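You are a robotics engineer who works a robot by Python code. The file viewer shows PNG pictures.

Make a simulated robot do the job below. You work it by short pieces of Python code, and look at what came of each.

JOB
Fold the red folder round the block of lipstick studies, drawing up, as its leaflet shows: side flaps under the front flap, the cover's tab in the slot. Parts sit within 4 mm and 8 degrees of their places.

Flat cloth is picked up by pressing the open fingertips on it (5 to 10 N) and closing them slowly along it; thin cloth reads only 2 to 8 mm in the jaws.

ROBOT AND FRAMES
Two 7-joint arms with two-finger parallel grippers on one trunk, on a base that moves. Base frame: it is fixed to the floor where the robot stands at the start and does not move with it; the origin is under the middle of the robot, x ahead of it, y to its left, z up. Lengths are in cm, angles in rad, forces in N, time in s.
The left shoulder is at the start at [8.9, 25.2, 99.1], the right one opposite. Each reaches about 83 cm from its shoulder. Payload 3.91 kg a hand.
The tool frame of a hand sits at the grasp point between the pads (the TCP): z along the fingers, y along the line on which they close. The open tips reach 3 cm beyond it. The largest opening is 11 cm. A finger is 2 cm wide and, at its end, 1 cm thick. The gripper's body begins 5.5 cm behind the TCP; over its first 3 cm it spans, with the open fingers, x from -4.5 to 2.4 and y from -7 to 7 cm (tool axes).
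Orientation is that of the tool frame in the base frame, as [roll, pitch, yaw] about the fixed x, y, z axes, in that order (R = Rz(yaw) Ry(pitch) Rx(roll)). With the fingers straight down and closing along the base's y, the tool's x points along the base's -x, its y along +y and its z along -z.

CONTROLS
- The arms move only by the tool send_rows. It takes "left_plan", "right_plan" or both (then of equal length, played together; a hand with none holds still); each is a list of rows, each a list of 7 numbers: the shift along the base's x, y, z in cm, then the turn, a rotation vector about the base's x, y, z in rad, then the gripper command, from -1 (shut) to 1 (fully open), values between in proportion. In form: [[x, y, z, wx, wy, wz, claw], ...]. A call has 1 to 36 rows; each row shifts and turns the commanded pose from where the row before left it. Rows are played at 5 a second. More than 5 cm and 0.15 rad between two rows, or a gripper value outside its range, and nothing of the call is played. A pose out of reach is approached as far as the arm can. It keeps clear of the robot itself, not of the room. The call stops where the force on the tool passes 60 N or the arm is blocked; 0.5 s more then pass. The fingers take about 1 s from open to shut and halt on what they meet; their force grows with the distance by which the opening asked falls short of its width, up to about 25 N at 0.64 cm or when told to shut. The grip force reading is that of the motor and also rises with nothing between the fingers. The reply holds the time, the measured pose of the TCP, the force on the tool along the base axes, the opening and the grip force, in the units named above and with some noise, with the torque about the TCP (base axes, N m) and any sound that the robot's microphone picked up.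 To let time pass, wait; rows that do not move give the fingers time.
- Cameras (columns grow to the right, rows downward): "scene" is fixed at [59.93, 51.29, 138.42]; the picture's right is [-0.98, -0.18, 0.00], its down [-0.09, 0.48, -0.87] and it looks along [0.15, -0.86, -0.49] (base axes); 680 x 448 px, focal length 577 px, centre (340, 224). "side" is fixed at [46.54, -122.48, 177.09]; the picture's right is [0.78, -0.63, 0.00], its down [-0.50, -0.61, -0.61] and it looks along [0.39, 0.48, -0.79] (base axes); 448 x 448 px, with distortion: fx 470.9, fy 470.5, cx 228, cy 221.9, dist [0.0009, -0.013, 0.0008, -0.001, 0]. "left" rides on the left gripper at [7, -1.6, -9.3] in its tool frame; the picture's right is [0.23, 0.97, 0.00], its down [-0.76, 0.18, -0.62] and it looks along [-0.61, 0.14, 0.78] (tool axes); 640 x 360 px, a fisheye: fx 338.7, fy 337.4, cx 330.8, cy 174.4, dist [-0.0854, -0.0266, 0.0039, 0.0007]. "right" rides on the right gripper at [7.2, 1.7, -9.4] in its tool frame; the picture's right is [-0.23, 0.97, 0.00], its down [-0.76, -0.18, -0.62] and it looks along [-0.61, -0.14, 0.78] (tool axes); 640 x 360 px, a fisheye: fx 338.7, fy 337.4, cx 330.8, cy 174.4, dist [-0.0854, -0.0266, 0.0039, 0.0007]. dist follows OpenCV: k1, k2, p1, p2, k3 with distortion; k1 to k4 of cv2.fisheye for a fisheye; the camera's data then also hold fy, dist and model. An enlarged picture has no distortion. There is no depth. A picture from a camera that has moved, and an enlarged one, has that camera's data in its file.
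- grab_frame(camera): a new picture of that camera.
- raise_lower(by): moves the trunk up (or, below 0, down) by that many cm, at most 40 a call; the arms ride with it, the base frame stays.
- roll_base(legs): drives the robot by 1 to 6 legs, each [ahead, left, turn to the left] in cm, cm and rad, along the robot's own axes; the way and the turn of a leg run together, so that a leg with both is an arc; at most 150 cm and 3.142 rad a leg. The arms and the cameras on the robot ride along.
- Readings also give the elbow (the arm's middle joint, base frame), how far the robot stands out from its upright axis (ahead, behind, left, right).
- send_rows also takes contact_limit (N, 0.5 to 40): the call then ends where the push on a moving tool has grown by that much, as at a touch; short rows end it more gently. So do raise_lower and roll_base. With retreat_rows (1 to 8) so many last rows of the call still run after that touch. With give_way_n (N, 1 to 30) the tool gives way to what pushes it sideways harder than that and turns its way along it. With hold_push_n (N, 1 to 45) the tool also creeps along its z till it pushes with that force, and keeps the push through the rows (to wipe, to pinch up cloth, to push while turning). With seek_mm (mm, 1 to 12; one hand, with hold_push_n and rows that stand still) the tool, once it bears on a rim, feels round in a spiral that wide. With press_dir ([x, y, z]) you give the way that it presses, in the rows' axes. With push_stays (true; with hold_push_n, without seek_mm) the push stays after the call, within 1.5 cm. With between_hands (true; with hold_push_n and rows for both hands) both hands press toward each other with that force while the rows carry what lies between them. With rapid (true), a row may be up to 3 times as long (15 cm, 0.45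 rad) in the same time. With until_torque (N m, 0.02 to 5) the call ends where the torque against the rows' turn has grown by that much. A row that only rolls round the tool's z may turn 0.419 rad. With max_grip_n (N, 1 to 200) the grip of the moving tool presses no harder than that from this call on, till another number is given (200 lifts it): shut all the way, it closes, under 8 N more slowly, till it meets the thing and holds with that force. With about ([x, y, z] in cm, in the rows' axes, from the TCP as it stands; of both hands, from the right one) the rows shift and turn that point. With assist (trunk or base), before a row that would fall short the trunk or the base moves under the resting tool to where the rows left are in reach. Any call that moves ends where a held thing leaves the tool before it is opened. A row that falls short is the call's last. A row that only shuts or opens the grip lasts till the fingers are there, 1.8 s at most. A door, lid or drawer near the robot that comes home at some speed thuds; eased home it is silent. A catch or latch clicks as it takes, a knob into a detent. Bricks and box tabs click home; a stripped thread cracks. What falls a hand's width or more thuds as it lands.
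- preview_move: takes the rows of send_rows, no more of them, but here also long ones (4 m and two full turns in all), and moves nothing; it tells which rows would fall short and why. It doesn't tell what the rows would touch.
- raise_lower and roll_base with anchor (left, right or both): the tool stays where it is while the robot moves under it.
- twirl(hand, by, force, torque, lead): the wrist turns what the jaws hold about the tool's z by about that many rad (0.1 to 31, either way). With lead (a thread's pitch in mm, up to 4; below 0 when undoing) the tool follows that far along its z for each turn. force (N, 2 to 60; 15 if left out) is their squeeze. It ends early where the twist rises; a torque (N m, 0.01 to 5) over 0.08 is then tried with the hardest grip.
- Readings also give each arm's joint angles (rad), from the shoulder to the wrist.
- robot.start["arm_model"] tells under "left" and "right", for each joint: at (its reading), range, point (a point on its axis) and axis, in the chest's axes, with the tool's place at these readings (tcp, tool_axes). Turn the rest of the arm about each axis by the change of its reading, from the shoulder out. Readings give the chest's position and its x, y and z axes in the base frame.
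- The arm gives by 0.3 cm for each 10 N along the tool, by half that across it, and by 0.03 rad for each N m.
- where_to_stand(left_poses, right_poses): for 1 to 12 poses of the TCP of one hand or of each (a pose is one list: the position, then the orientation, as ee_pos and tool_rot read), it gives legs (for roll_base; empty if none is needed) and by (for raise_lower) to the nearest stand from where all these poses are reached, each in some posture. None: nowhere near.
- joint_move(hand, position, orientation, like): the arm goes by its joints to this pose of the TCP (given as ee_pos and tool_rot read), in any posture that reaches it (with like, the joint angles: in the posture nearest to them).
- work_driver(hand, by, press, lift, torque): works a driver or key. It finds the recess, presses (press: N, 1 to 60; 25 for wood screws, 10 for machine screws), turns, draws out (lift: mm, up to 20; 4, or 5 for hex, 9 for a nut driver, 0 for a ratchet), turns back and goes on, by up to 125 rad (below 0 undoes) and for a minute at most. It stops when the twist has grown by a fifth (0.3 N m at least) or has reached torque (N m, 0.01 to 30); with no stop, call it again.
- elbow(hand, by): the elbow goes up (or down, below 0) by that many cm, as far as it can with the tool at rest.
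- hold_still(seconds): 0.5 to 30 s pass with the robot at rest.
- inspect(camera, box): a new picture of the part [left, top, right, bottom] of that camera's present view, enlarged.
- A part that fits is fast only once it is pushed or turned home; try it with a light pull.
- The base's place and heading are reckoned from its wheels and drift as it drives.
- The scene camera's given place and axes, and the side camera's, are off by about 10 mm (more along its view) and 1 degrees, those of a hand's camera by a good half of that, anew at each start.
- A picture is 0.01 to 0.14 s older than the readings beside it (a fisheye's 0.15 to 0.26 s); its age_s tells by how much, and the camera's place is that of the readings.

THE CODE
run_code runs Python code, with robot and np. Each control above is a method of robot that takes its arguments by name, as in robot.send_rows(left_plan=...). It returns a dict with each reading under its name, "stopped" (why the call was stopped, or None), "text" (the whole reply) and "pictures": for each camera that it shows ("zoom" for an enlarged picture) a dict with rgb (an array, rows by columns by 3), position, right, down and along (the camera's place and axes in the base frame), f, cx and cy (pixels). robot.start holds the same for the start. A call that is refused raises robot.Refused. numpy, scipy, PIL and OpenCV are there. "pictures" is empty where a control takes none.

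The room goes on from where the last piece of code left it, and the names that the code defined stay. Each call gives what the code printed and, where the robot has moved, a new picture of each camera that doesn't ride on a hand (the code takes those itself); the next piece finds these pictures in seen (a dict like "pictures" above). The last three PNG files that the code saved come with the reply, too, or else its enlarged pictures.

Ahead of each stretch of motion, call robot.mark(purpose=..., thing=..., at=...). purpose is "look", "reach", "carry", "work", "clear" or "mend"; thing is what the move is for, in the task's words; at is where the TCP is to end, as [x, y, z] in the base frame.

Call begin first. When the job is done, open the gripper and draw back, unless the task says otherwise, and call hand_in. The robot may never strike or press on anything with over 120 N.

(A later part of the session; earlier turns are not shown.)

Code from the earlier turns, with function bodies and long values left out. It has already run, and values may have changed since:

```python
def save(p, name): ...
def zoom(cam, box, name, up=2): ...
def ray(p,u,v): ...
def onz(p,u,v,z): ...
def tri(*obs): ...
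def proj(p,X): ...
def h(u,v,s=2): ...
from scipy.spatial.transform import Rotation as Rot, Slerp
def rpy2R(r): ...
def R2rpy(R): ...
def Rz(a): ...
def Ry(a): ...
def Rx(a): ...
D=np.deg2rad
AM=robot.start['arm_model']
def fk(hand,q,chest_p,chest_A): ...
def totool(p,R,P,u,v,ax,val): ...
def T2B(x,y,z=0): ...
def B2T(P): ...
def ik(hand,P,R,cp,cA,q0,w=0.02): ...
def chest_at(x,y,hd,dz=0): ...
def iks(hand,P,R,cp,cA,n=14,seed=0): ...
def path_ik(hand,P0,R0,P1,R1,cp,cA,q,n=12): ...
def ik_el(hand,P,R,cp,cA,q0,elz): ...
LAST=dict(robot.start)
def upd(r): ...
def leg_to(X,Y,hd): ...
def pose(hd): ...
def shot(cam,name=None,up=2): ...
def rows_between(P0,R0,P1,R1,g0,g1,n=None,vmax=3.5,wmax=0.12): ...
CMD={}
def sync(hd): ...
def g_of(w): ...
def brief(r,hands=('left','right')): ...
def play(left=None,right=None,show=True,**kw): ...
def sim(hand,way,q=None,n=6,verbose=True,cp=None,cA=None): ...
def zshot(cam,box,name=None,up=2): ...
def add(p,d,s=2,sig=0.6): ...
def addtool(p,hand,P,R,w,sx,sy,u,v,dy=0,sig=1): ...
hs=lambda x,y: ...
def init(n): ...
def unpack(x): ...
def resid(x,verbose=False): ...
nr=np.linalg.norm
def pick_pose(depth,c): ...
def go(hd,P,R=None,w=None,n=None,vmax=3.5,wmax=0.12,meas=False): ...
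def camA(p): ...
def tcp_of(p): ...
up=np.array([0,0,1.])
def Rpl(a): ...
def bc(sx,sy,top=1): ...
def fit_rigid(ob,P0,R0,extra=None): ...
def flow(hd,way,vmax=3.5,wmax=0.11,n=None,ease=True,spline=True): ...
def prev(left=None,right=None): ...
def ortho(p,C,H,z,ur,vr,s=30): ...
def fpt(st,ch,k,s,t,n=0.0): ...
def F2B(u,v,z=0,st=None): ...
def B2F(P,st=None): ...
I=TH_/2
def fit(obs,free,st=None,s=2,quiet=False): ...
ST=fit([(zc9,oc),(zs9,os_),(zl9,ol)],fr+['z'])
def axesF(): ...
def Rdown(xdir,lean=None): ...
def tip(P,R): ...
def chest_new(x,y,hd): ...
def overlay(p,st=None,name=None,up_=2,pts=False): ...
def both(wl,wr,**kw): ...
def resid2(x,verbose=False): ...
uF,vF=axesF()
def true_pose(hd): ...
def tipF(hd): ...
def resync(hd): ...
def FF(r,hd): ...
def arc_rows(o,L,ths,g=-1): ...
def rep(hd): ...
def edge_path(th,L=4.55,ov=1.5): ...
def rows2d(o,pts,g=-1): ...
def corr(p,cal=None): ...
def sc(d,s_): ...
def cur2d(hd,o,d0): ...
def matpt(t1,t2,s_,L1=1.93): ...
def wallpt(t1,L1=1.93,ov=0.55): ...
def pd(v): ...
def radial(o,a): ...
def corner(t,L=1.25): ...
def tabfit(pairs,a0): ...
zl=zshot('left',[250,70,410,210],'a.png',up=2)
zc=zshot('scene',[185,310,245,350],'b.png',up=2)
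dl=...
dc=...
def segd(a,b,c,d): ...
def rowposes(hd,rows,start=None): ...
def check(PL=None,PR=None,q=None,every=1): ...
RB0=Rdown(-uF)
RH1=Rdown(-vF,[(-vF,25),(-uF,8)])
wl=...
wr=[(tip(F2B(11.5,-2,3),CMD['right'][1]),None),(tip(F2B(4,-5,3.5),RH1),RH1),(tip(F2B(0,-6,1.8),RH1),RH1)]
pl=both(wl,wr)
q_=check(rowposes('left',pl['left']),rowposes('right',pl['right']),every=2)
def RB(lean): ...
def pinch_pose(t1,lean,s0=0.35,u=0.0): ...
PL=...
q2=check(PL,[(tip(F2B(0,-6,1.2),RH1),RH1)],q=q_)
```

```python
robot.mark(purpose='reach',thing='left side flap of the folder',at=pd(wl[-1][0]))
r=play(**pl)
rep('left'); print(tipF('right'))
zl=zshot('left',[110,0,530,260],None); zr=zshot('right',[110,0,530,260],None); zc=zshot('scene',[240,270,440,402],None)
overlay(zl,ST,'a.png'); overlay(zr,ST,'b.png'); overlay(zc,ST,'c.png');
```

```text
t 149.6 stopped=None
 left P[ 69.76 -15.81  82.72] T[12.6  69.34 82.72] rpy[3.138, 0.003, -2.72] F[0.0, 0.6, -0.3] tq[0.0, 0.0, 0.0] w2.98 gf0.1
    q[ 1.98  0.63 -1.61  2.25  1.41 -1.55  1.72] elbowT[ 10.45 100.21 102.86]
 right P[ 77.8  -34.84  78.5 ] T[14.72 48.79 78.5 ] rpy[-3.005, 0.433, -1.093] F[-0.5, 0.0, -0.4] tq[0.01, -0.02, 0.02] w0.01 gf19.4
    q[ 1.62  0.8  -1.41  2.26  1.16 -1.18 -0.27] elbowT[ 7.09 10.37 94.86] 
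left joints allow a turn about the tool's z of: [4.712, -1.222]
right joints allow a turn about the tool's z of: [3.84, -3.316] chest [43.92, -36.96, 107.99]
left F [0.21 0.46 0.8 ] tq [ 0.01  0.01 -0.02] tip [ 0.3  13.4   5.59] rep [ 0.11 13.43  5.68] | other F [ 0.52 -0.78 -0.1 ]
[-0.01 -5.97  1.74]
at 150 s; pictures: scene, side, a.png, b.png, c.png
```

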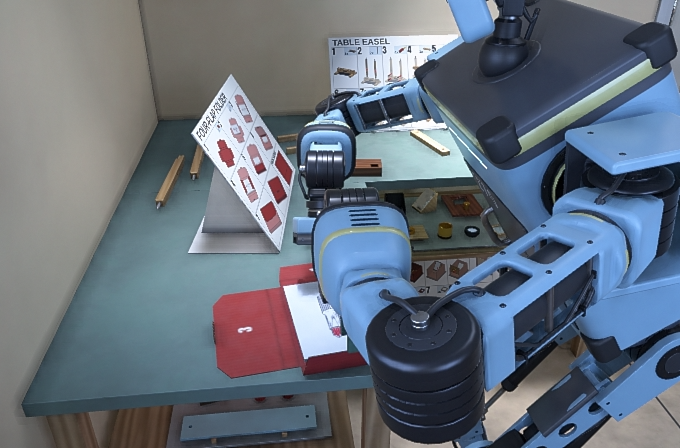

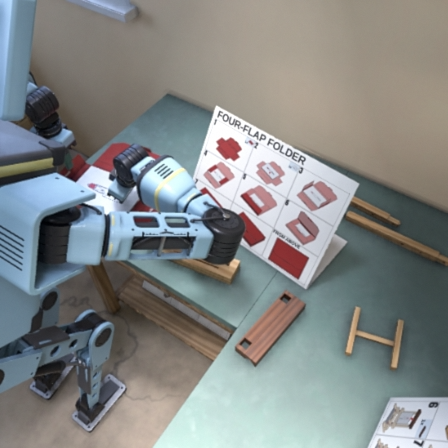

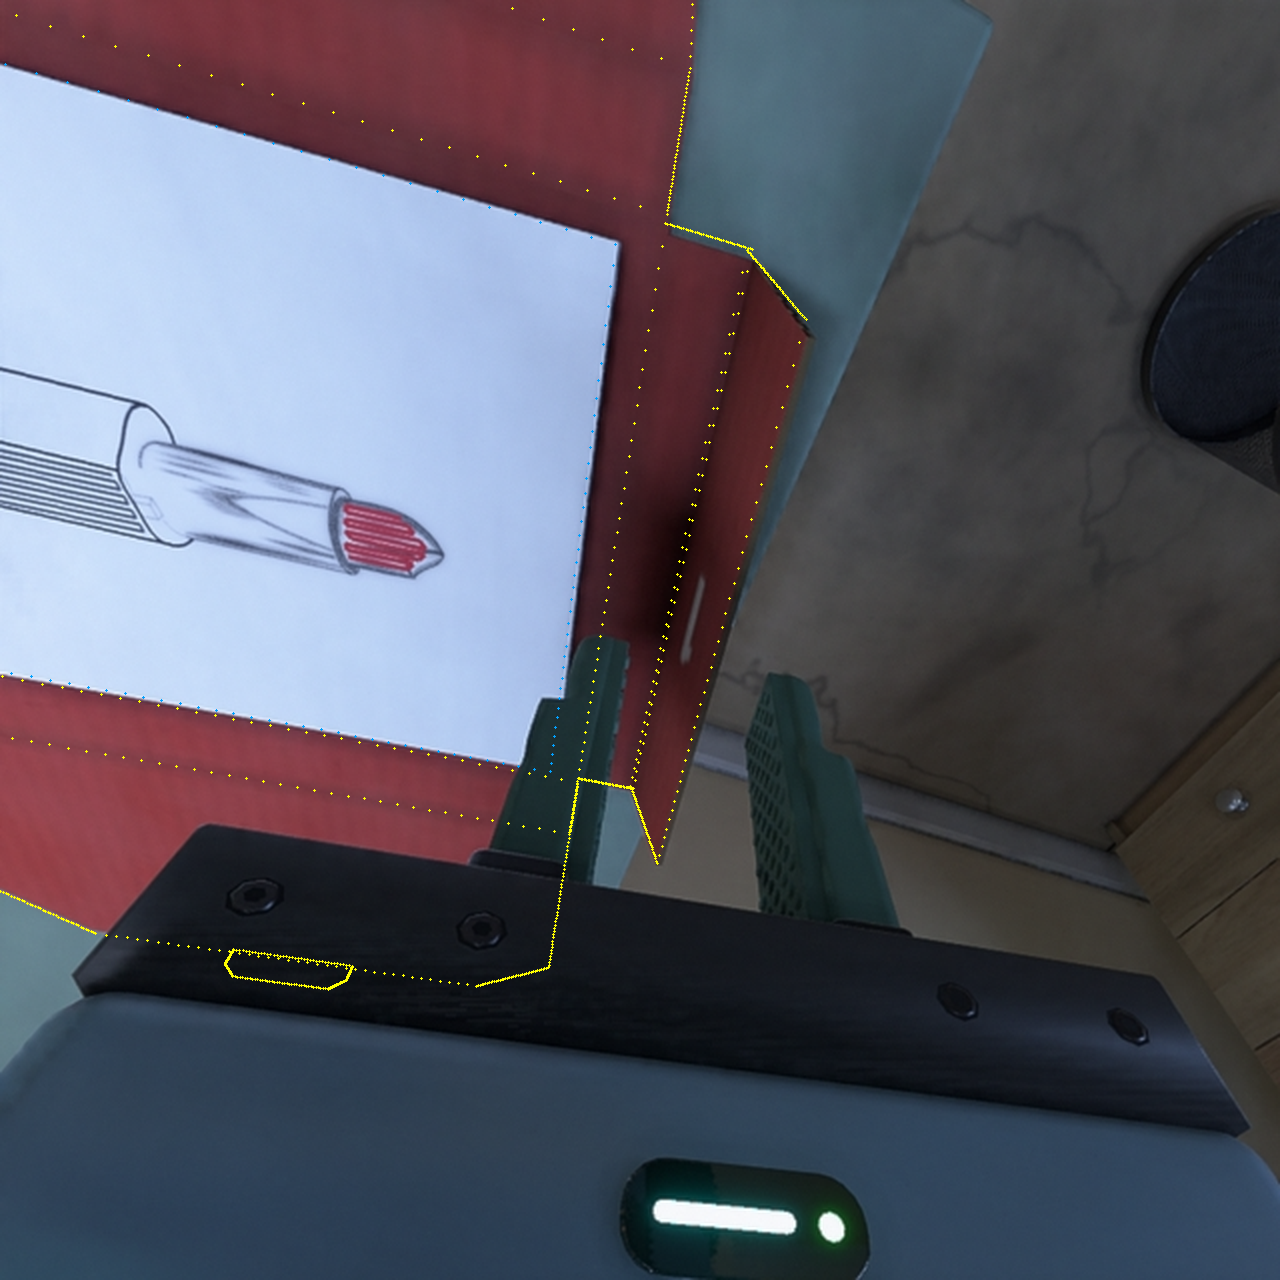

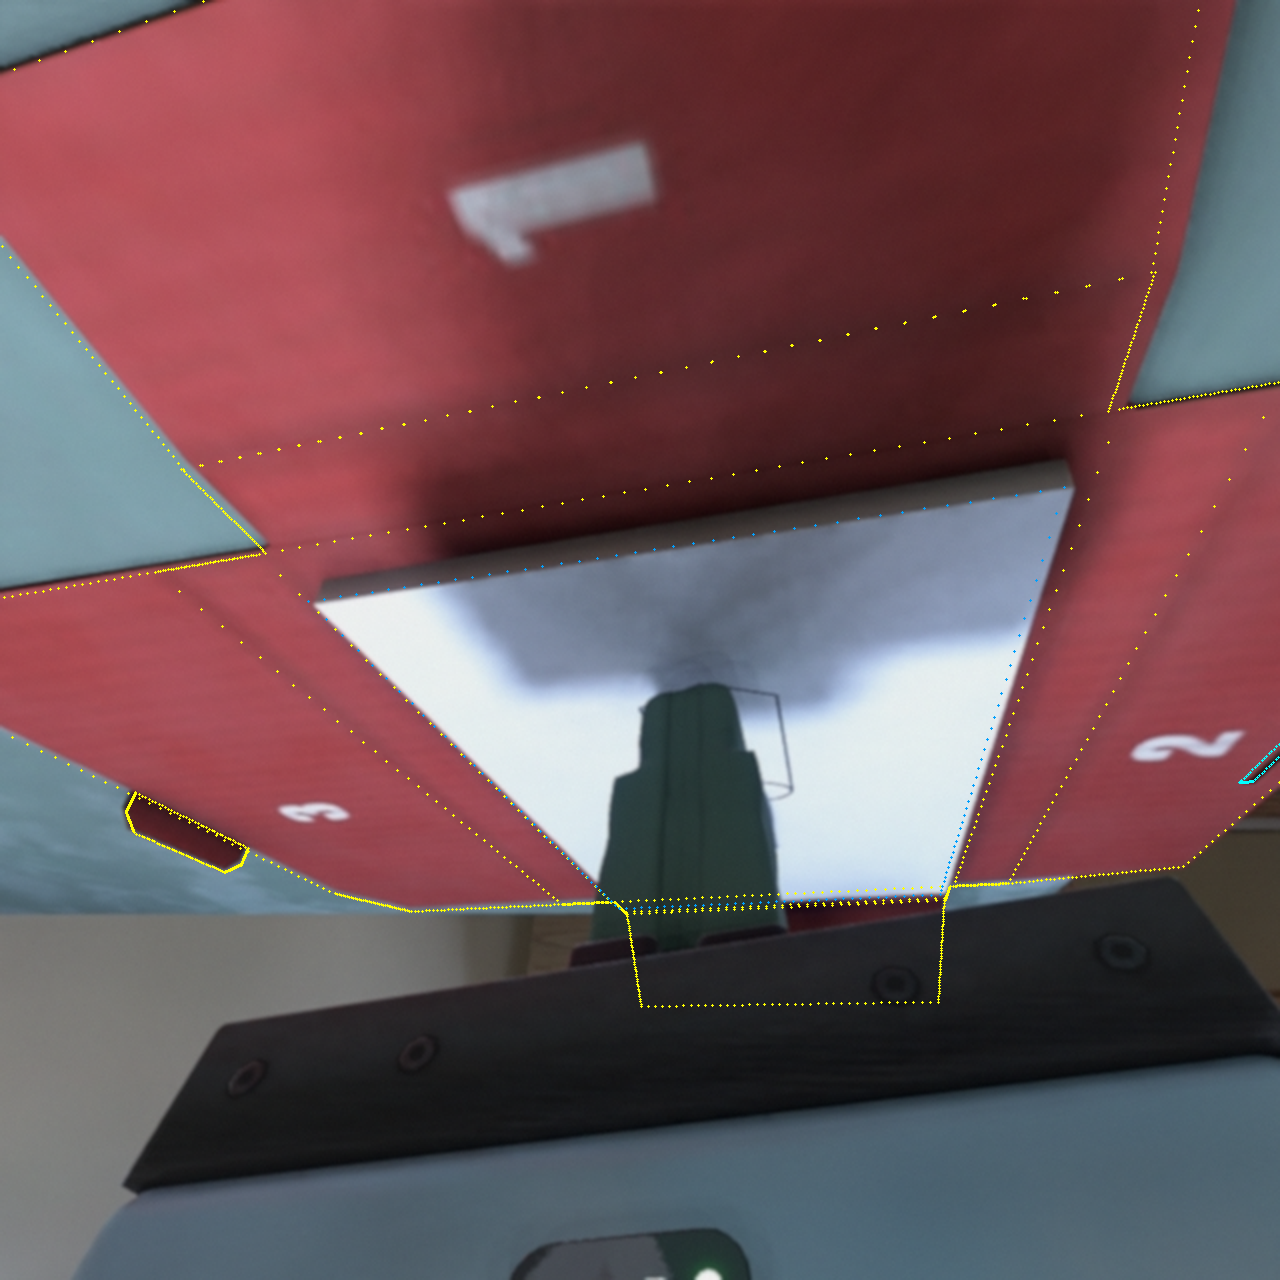

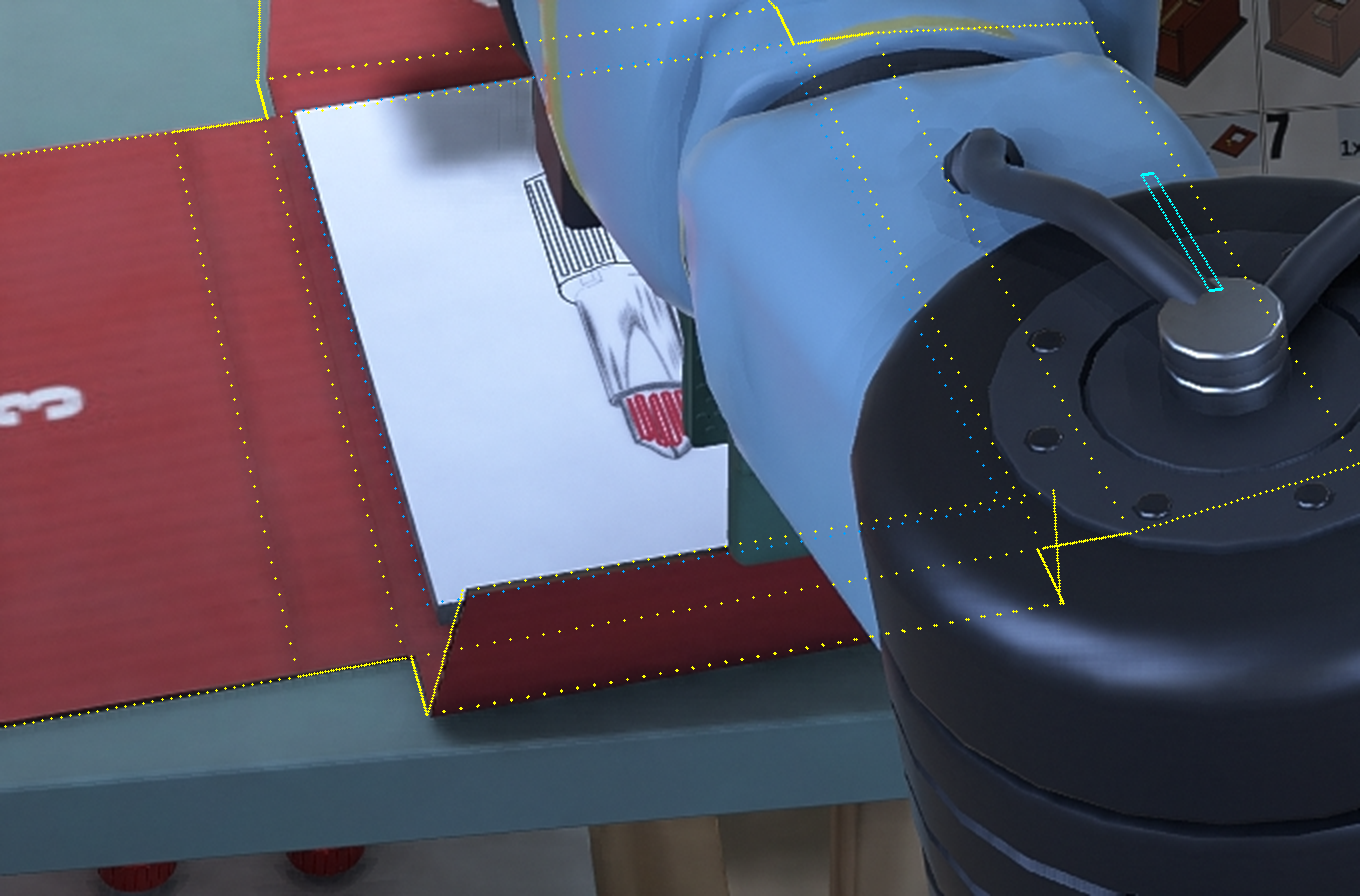

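```python
robot.mark(purpose='work',thing='hold the block and folder down',at=pd(tip(F2B(0,-6,1.3),RH1)))
r=play(right=[[0,0,-0.3,0,0,0,-1]]+[[0,0,0,0,0,0,-1]]*4,hold_push_n=18,press_dir=[0,0,-1],push_stays=True)
print(tipF('right'))
resync('left'); print(B2F(CMD['left'][0]))
Pp,Rp=pinch_pose(0,0,0.4)
robot.mark(purpose='reach',thing='left side flap of the folder',at=pd(Pp))
rows=flow('left',[(tip(F2B(0,13.4,2.5),RB0),RB0,2.6),(tip(F2B(0,13.2,0.8),RB0),RB0,2.0),(tip(F2B(0,13.0,0.45),RB0),RB0,1.2)],vmax=1.5)
r=play(left=rows,contact_limit=6)
rep('left')
zl=zshot('left',[210,20,450,260],None); overlay(zl,dict(ST,L2=85),'a.png');
```

```text
t 151.3 stopped=None
 right P[ 77.88 -34.8   78.12] T[14.81 48.8  78.12] rpy[-3.002, 0.439, -1.091] F[0.2, -3.2, 18.4] tq[-0.05, 0.15, 0.02] w0.01 gf19.8
    q[ 1.6   0.8  -1.41  2.25  1.15 -1.16 -0.28] elbowT[ 6.94 10.1  94.52] 
right joints allow a turn about the tool's z of: [3.84, -3.316] chest [43.74, -37.03, 108.0]
[-0.08 -5.89  1.41]
[ 0.07 13.36  8.61]
t 153.8 stopped=None
 left P[ 69.68 -16.2   77.69] T[12.41 68.99 77.69] rpy[-3.141, -0.004, -2.719] F[0.0, 0.2, -0.2] tq[0.01, 0.01, 0.01] w1.17 gf0.1
    q[ 1.9   0.62 -1.69  2.21  1.28 -1.48  1.71] elbowT[ 9.79 99.51 99.88] 
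left joints allow a turn about the tool's z of: [4.712, -1.396] chest [43.75, -37.03, 107.96]
left F [ 0.05 -0.13 -0.7 ] tq [-0.01  0.01  0.03] tip [-0.09 13.07  0.58] rep [-0.16 13.08  0.65] | other F [-0.98 -2.19 17.5 ]
at 154 s; pictures: scene, side, a.png
```

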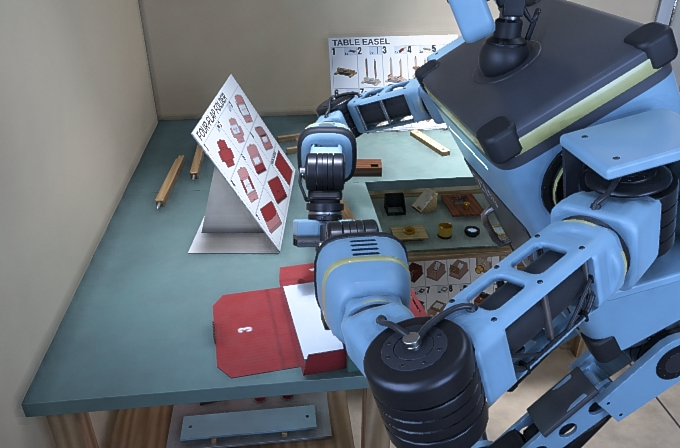

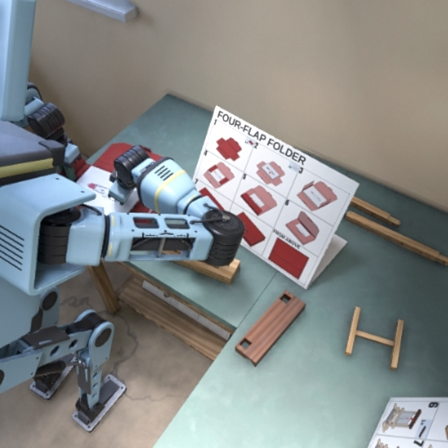

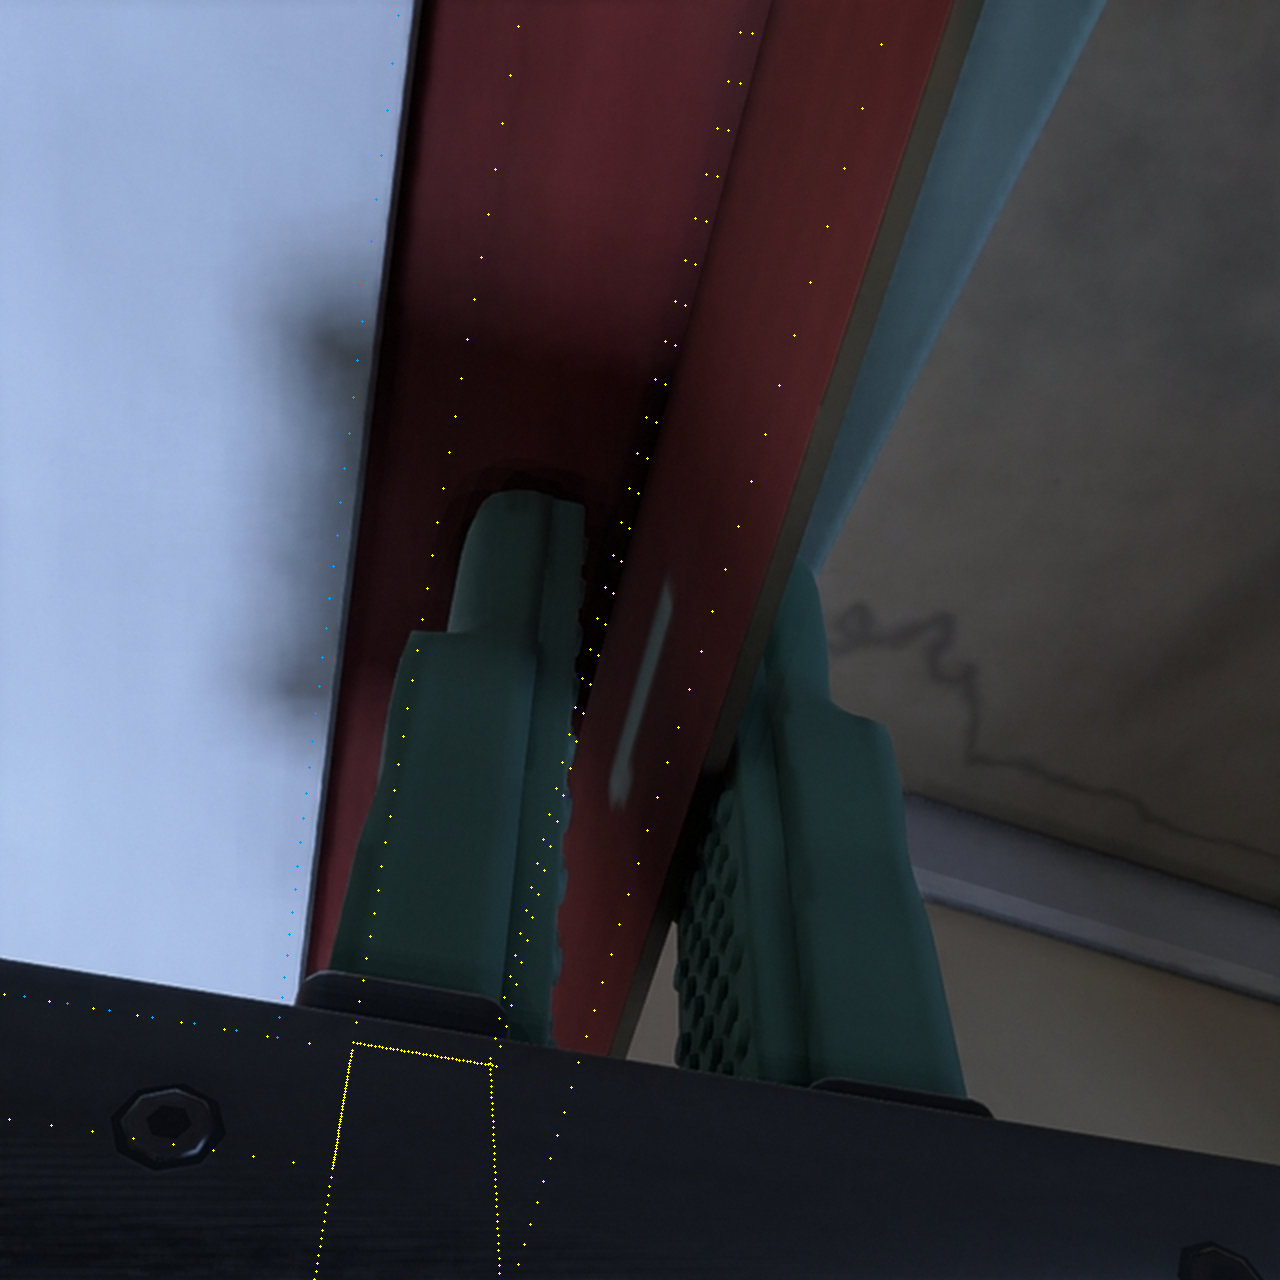

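```python
seq=[(0,0),(8,-1),(20,-3.5),(34,-7),(48,-10.5),(61,-14),(72,-17),(80,-19),(85,-20)]
PP_=[pinch_pose(t,l,0.6) for t,l in seq]
def rel_rows(PP_,g):
    return [list(b[0]-a[0])+list(Rot.from_matrix(b[1]@a[1].T).as_rotvec())+[g] for a,b in zip(PP_[:-1],PP_[1:])]
robot.mark(purpose='work',thing='left side wall of the folder',at=pd(PP_[-1][0]))
r=play(left=[[0,0,0,0,0,0,-1]])
print(tipF('left'))
r=play(left=rel_rows(PP_,-1),contact_limit=12)
rep('left')
zl=zshot('left',[210,20,450,260],None); overlay(zl,dict(ST,L1=85,L2=25),'a.png');
zc=zshot('scene',[285,335,355,385],None); overlay(zc,dict(ST,L1=85,L2=25),'b.png');
```

```text
t 154.9 stopped=None
 left P[ 69.7  -16.23  77.72] T[12.42 68.95 77.72] rpy[-3.139, -0.004, -2.721] F[-1.3, -0.8, -0.6] tq[-0.07, -0.02, -0.08] w0.13 gf25.0
    q[ 1.9   0.62 -1.69  2.21  1.28 -1.48  1.71] elbowT[ 9.79 99.51 99.88] 
left joints allow a turn about the tool's z of: [4.712, -1.396] chest [43.74, -37.04, 107.96]
[-0.22 13.07  0.59]
t 157.2 stopped=None
 left P[ 70.85 -18.89  79.29] T[12.74 66.07 79.29] rpy[2.786, -0.004, -2.719] F[-3.9, 2.4, -4.0] tq[0.18, -0.1, -0.22] w0.13 gf24.6
    q[ 2.05  0.29 -1.8   2.    1.49 -1.72  1.83] elbowT[ 14.96  89.76 103.63] 
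left joints allow a turn about the tool's z of: [4.712, -1.222] chest [43.76, -36.97, 107.83]
left F [-2.22  3.85 -3.6 ] tq [ 0.12 -0.05 -0.18] tip [-0.05 11.29  2.45] rep [-0.18 11.18  2.45] | other F [-0.95 -1.87 18.4 ]
at 158 s; pictures: scene, side, a.png, b.png
```

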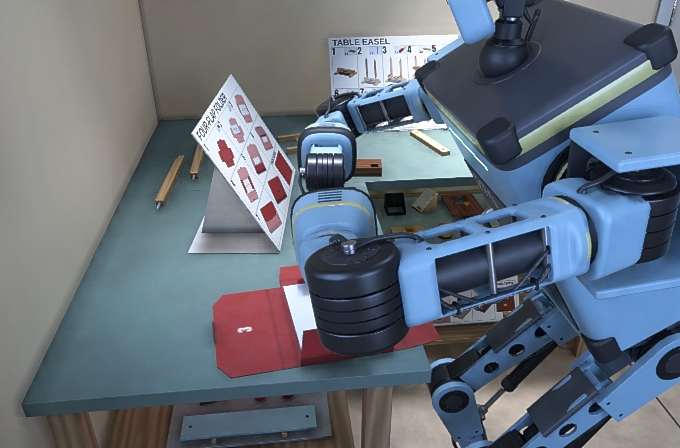

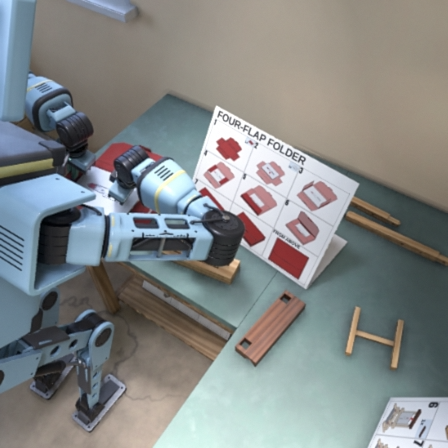

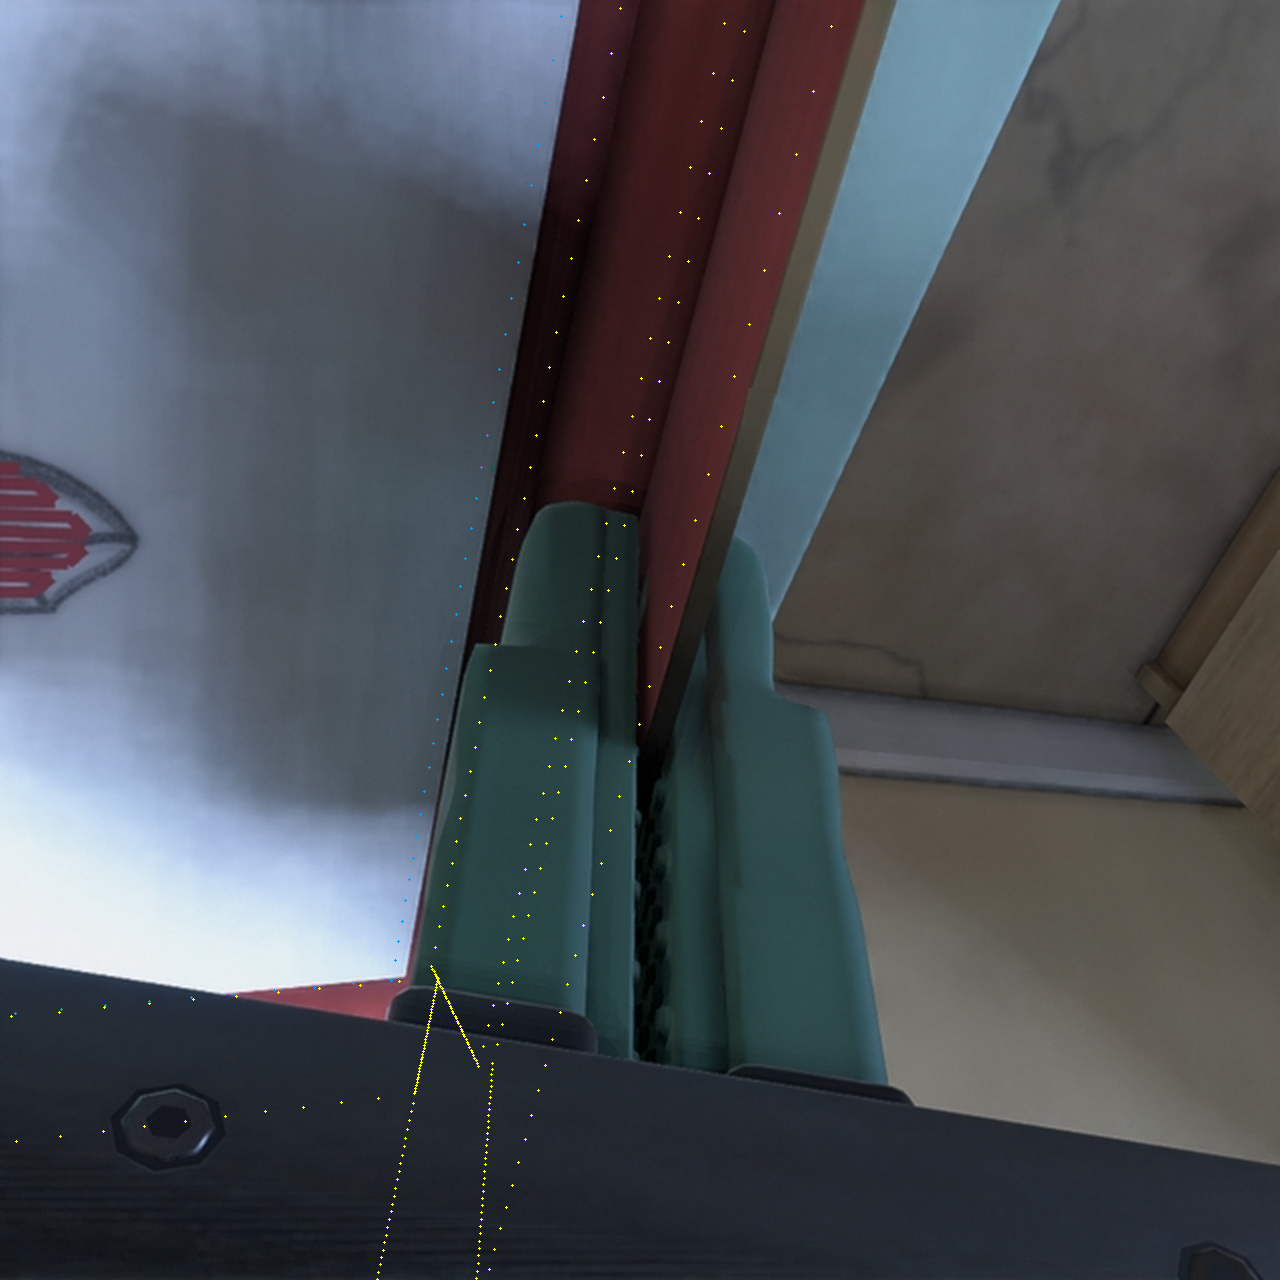

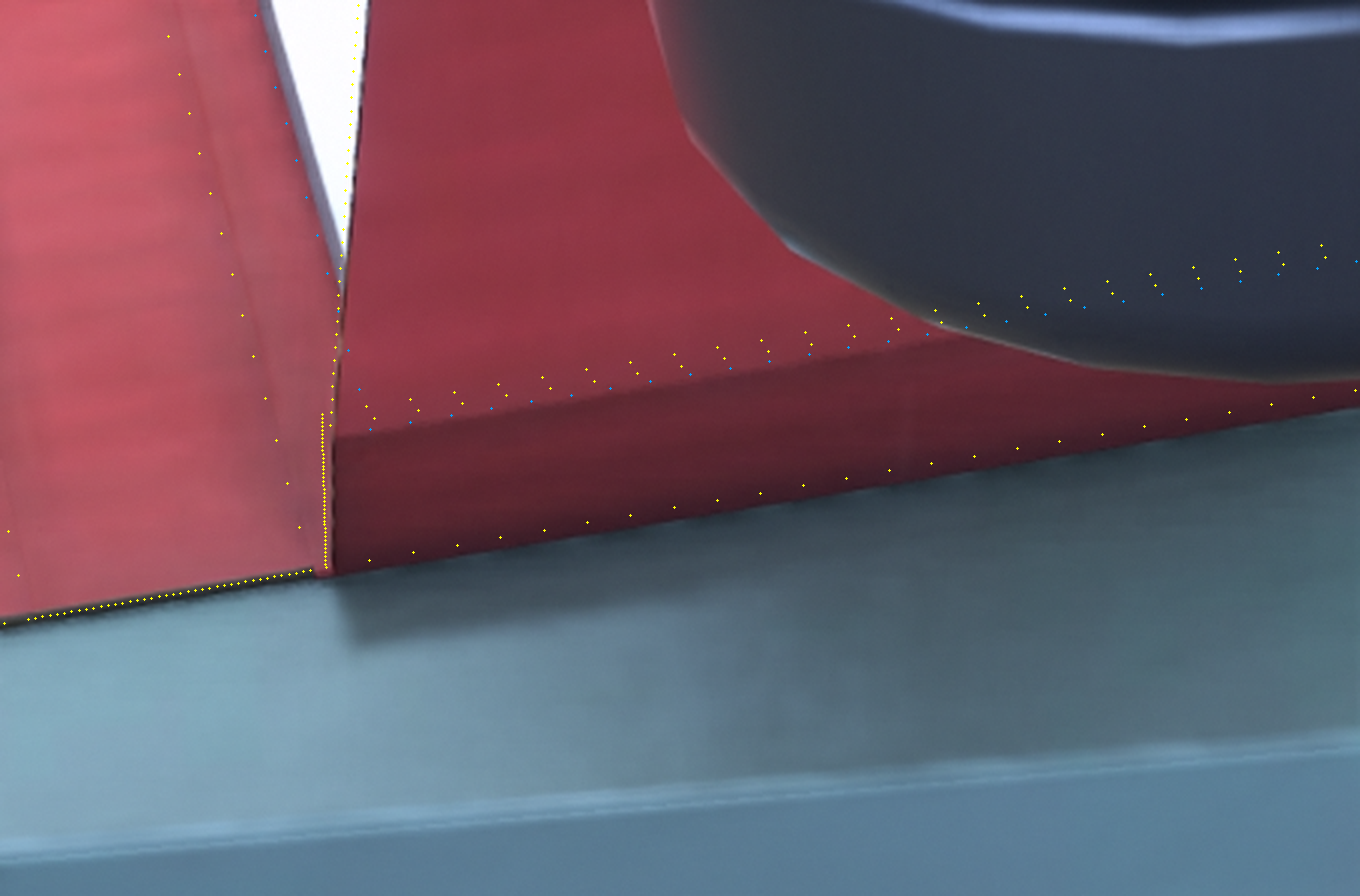

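```python
def edge_pose(o,d0,e2,R,w,t=0.0):
    """TCP such that the outer finger's pad edge (bottom) is at e2=(out,z) from hinge 1; o outward dir (base), t across"""
    y=R[:,1]*np.sign(R[:,1]@o); side=np.cross(up,o)
    E=F2B(0,0,0)+o*(d0+e2[0])+up*e2[1]+side*t
    return E-y*w/2-R[:,2]*3
R10=RB(10)
r=play(left=[[0,0,0,0,0,0,g_of(2.6)]],show=False)
resync('left')
rows=flow('left',[(tip(F2B(0,10.9,2.2),RB(-6)),RB(-6),5.5),(edge_pose(vF,11.1,(2.5,1.1),RB(5),7),RB(5),7.0),(edge_pose(vF,11.1,(2.3,0.45),R10,7),R10,7.0)],vmax=1.2)
print(len(rows))
r=play(left=rows,contact_limit=6)
rep('left')
zl=zshot('left',[180,20,470,260],'a.png')
zc=zshot('scene',[285,335,355,385],'b.png')
```

```text
7
t 161.4 stopped=None
 left P[ 70.96 -18.5   77.99] T[12.96 66.41 77.99] rpy[-2.951, -0.007, -2.706] F[-1.3, 0.7, -0.2] tq[0.03, 0.01, -0.02] w7.01 gf0.0
    q[ 1.9   0.65 -1.69  2.22  1.25 -1.29  1.71] elbowT[  9.58 100.52 100.31] 
left joints allow a turn about the tool's z of: [4.887, -1.396] chest [43.79, -36.95, 108.03]
left F [-0.13 -0.05 -0.1 ] tq [-0.01  0.   -0.01] tip [0.06 9.79 1.04] rep [0.07 9.91 1.  ] | other F [-0.97 -2.41 17.4 ]
at 162 s; pictures: scene, side, a.png, b.png
```

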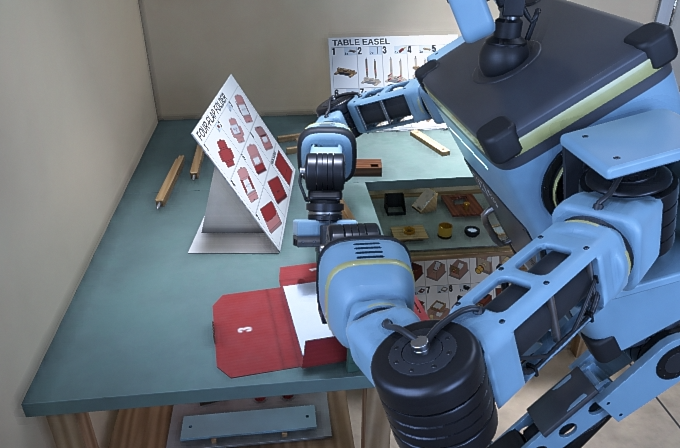

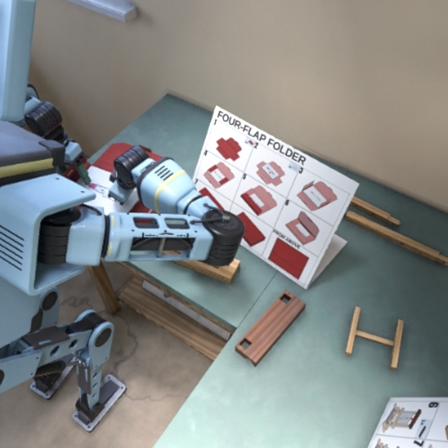

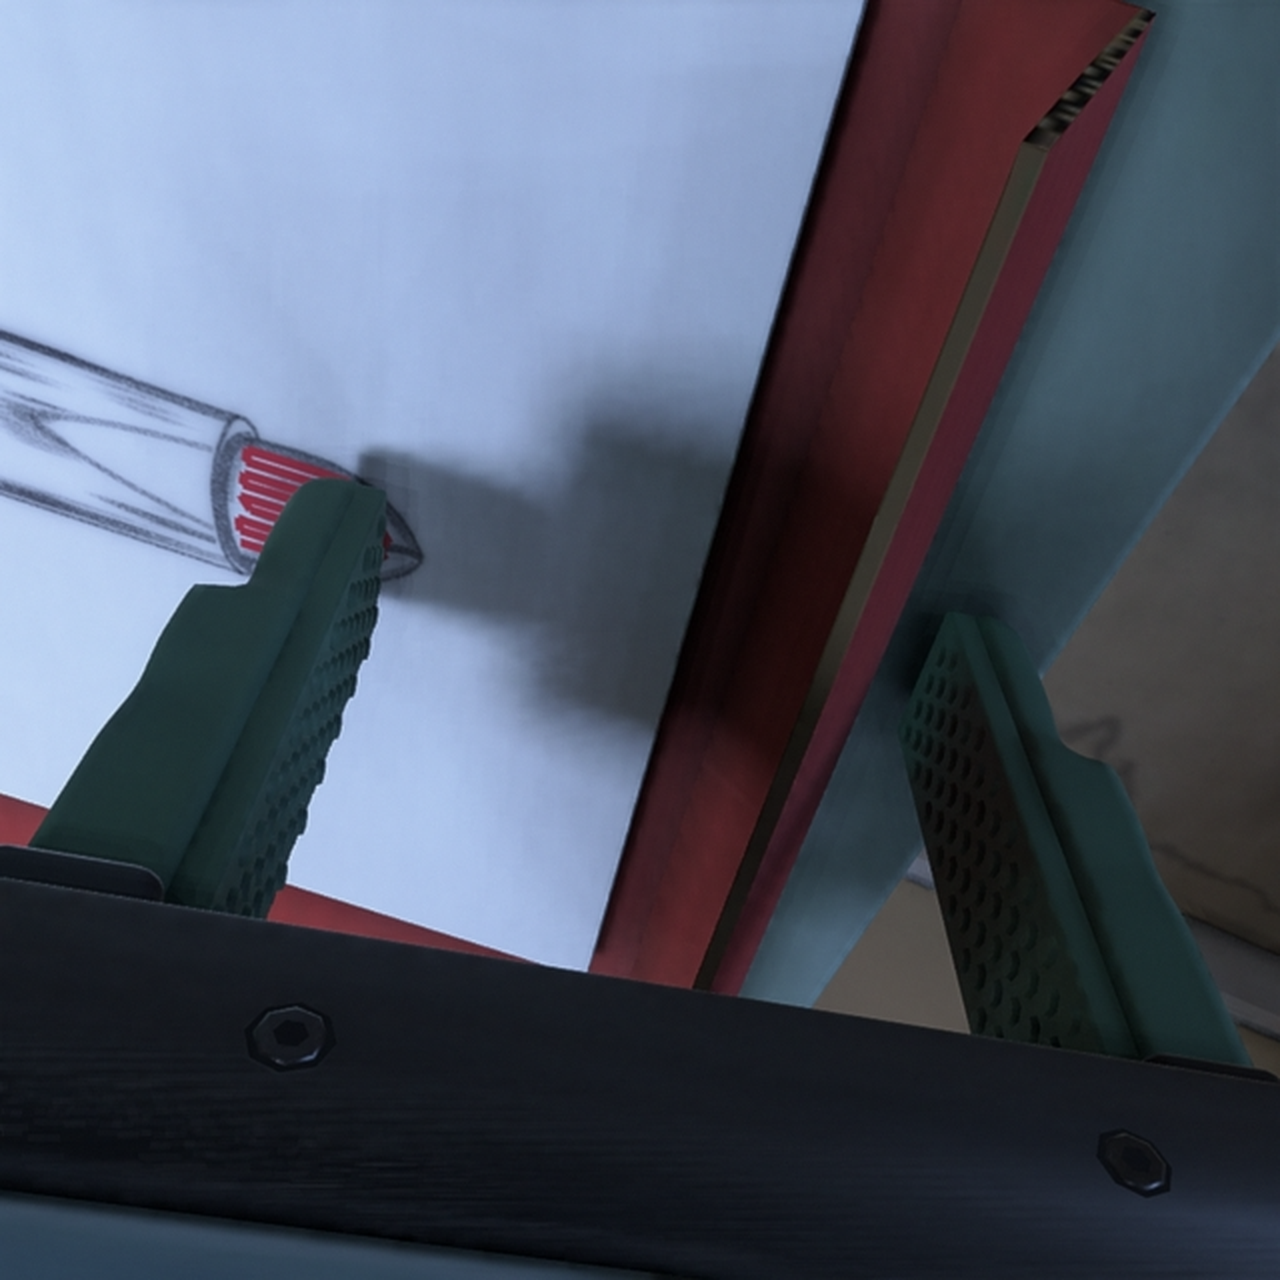

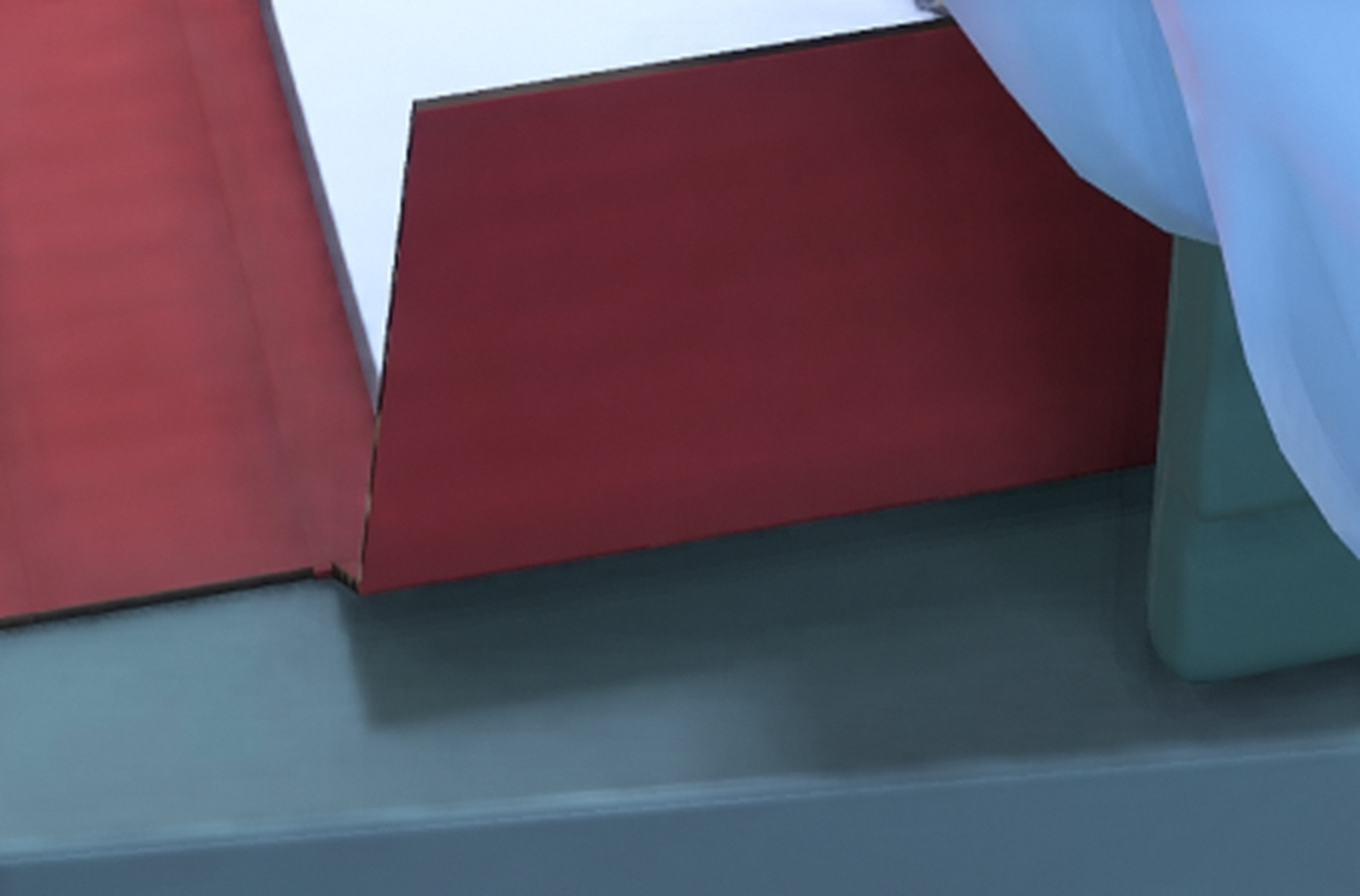

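```python
dc={('L',1,0,7.62,0):(331,568),('L',2,0,7.6,-I):(358,594),('L',2,4.55,6.85,I):(414,100),('L',2,4.55,6.85,-I):(415,110)}
dl={('L',2,0,-7.58,-I):(1155,13),('L',2,4.55,-6.85,I):(1023,140),('L',2,4.55,-6.85,-I):(1047,150)}
s1=fit([(zc,dc)],['x','y','L1','L2'],dict(ST,L1=35,L2=70))
s2=fit([(zl,dl)],['L1','L2'],dict(ST,L1=35,L2=70,x=ST['x']+0.12*vF[0],y=ST['y']+0.12*vF[1]))
overlay(zl,s2,'a.png');overlay(zc,s1,'b.png');
```

```text
rms 1.21 max 2.9 {'x': 75.16, 'y': -28.18, 'L1': 37.26, 'L2': 63.97} T [14.15 55.93 74.04]
rms 16.00 max 25.3 {'L1': 46.66, 'L2': 54.82} T [14.17 56.14 74.04]
at 162 s; pictures: a.png, b.png
```

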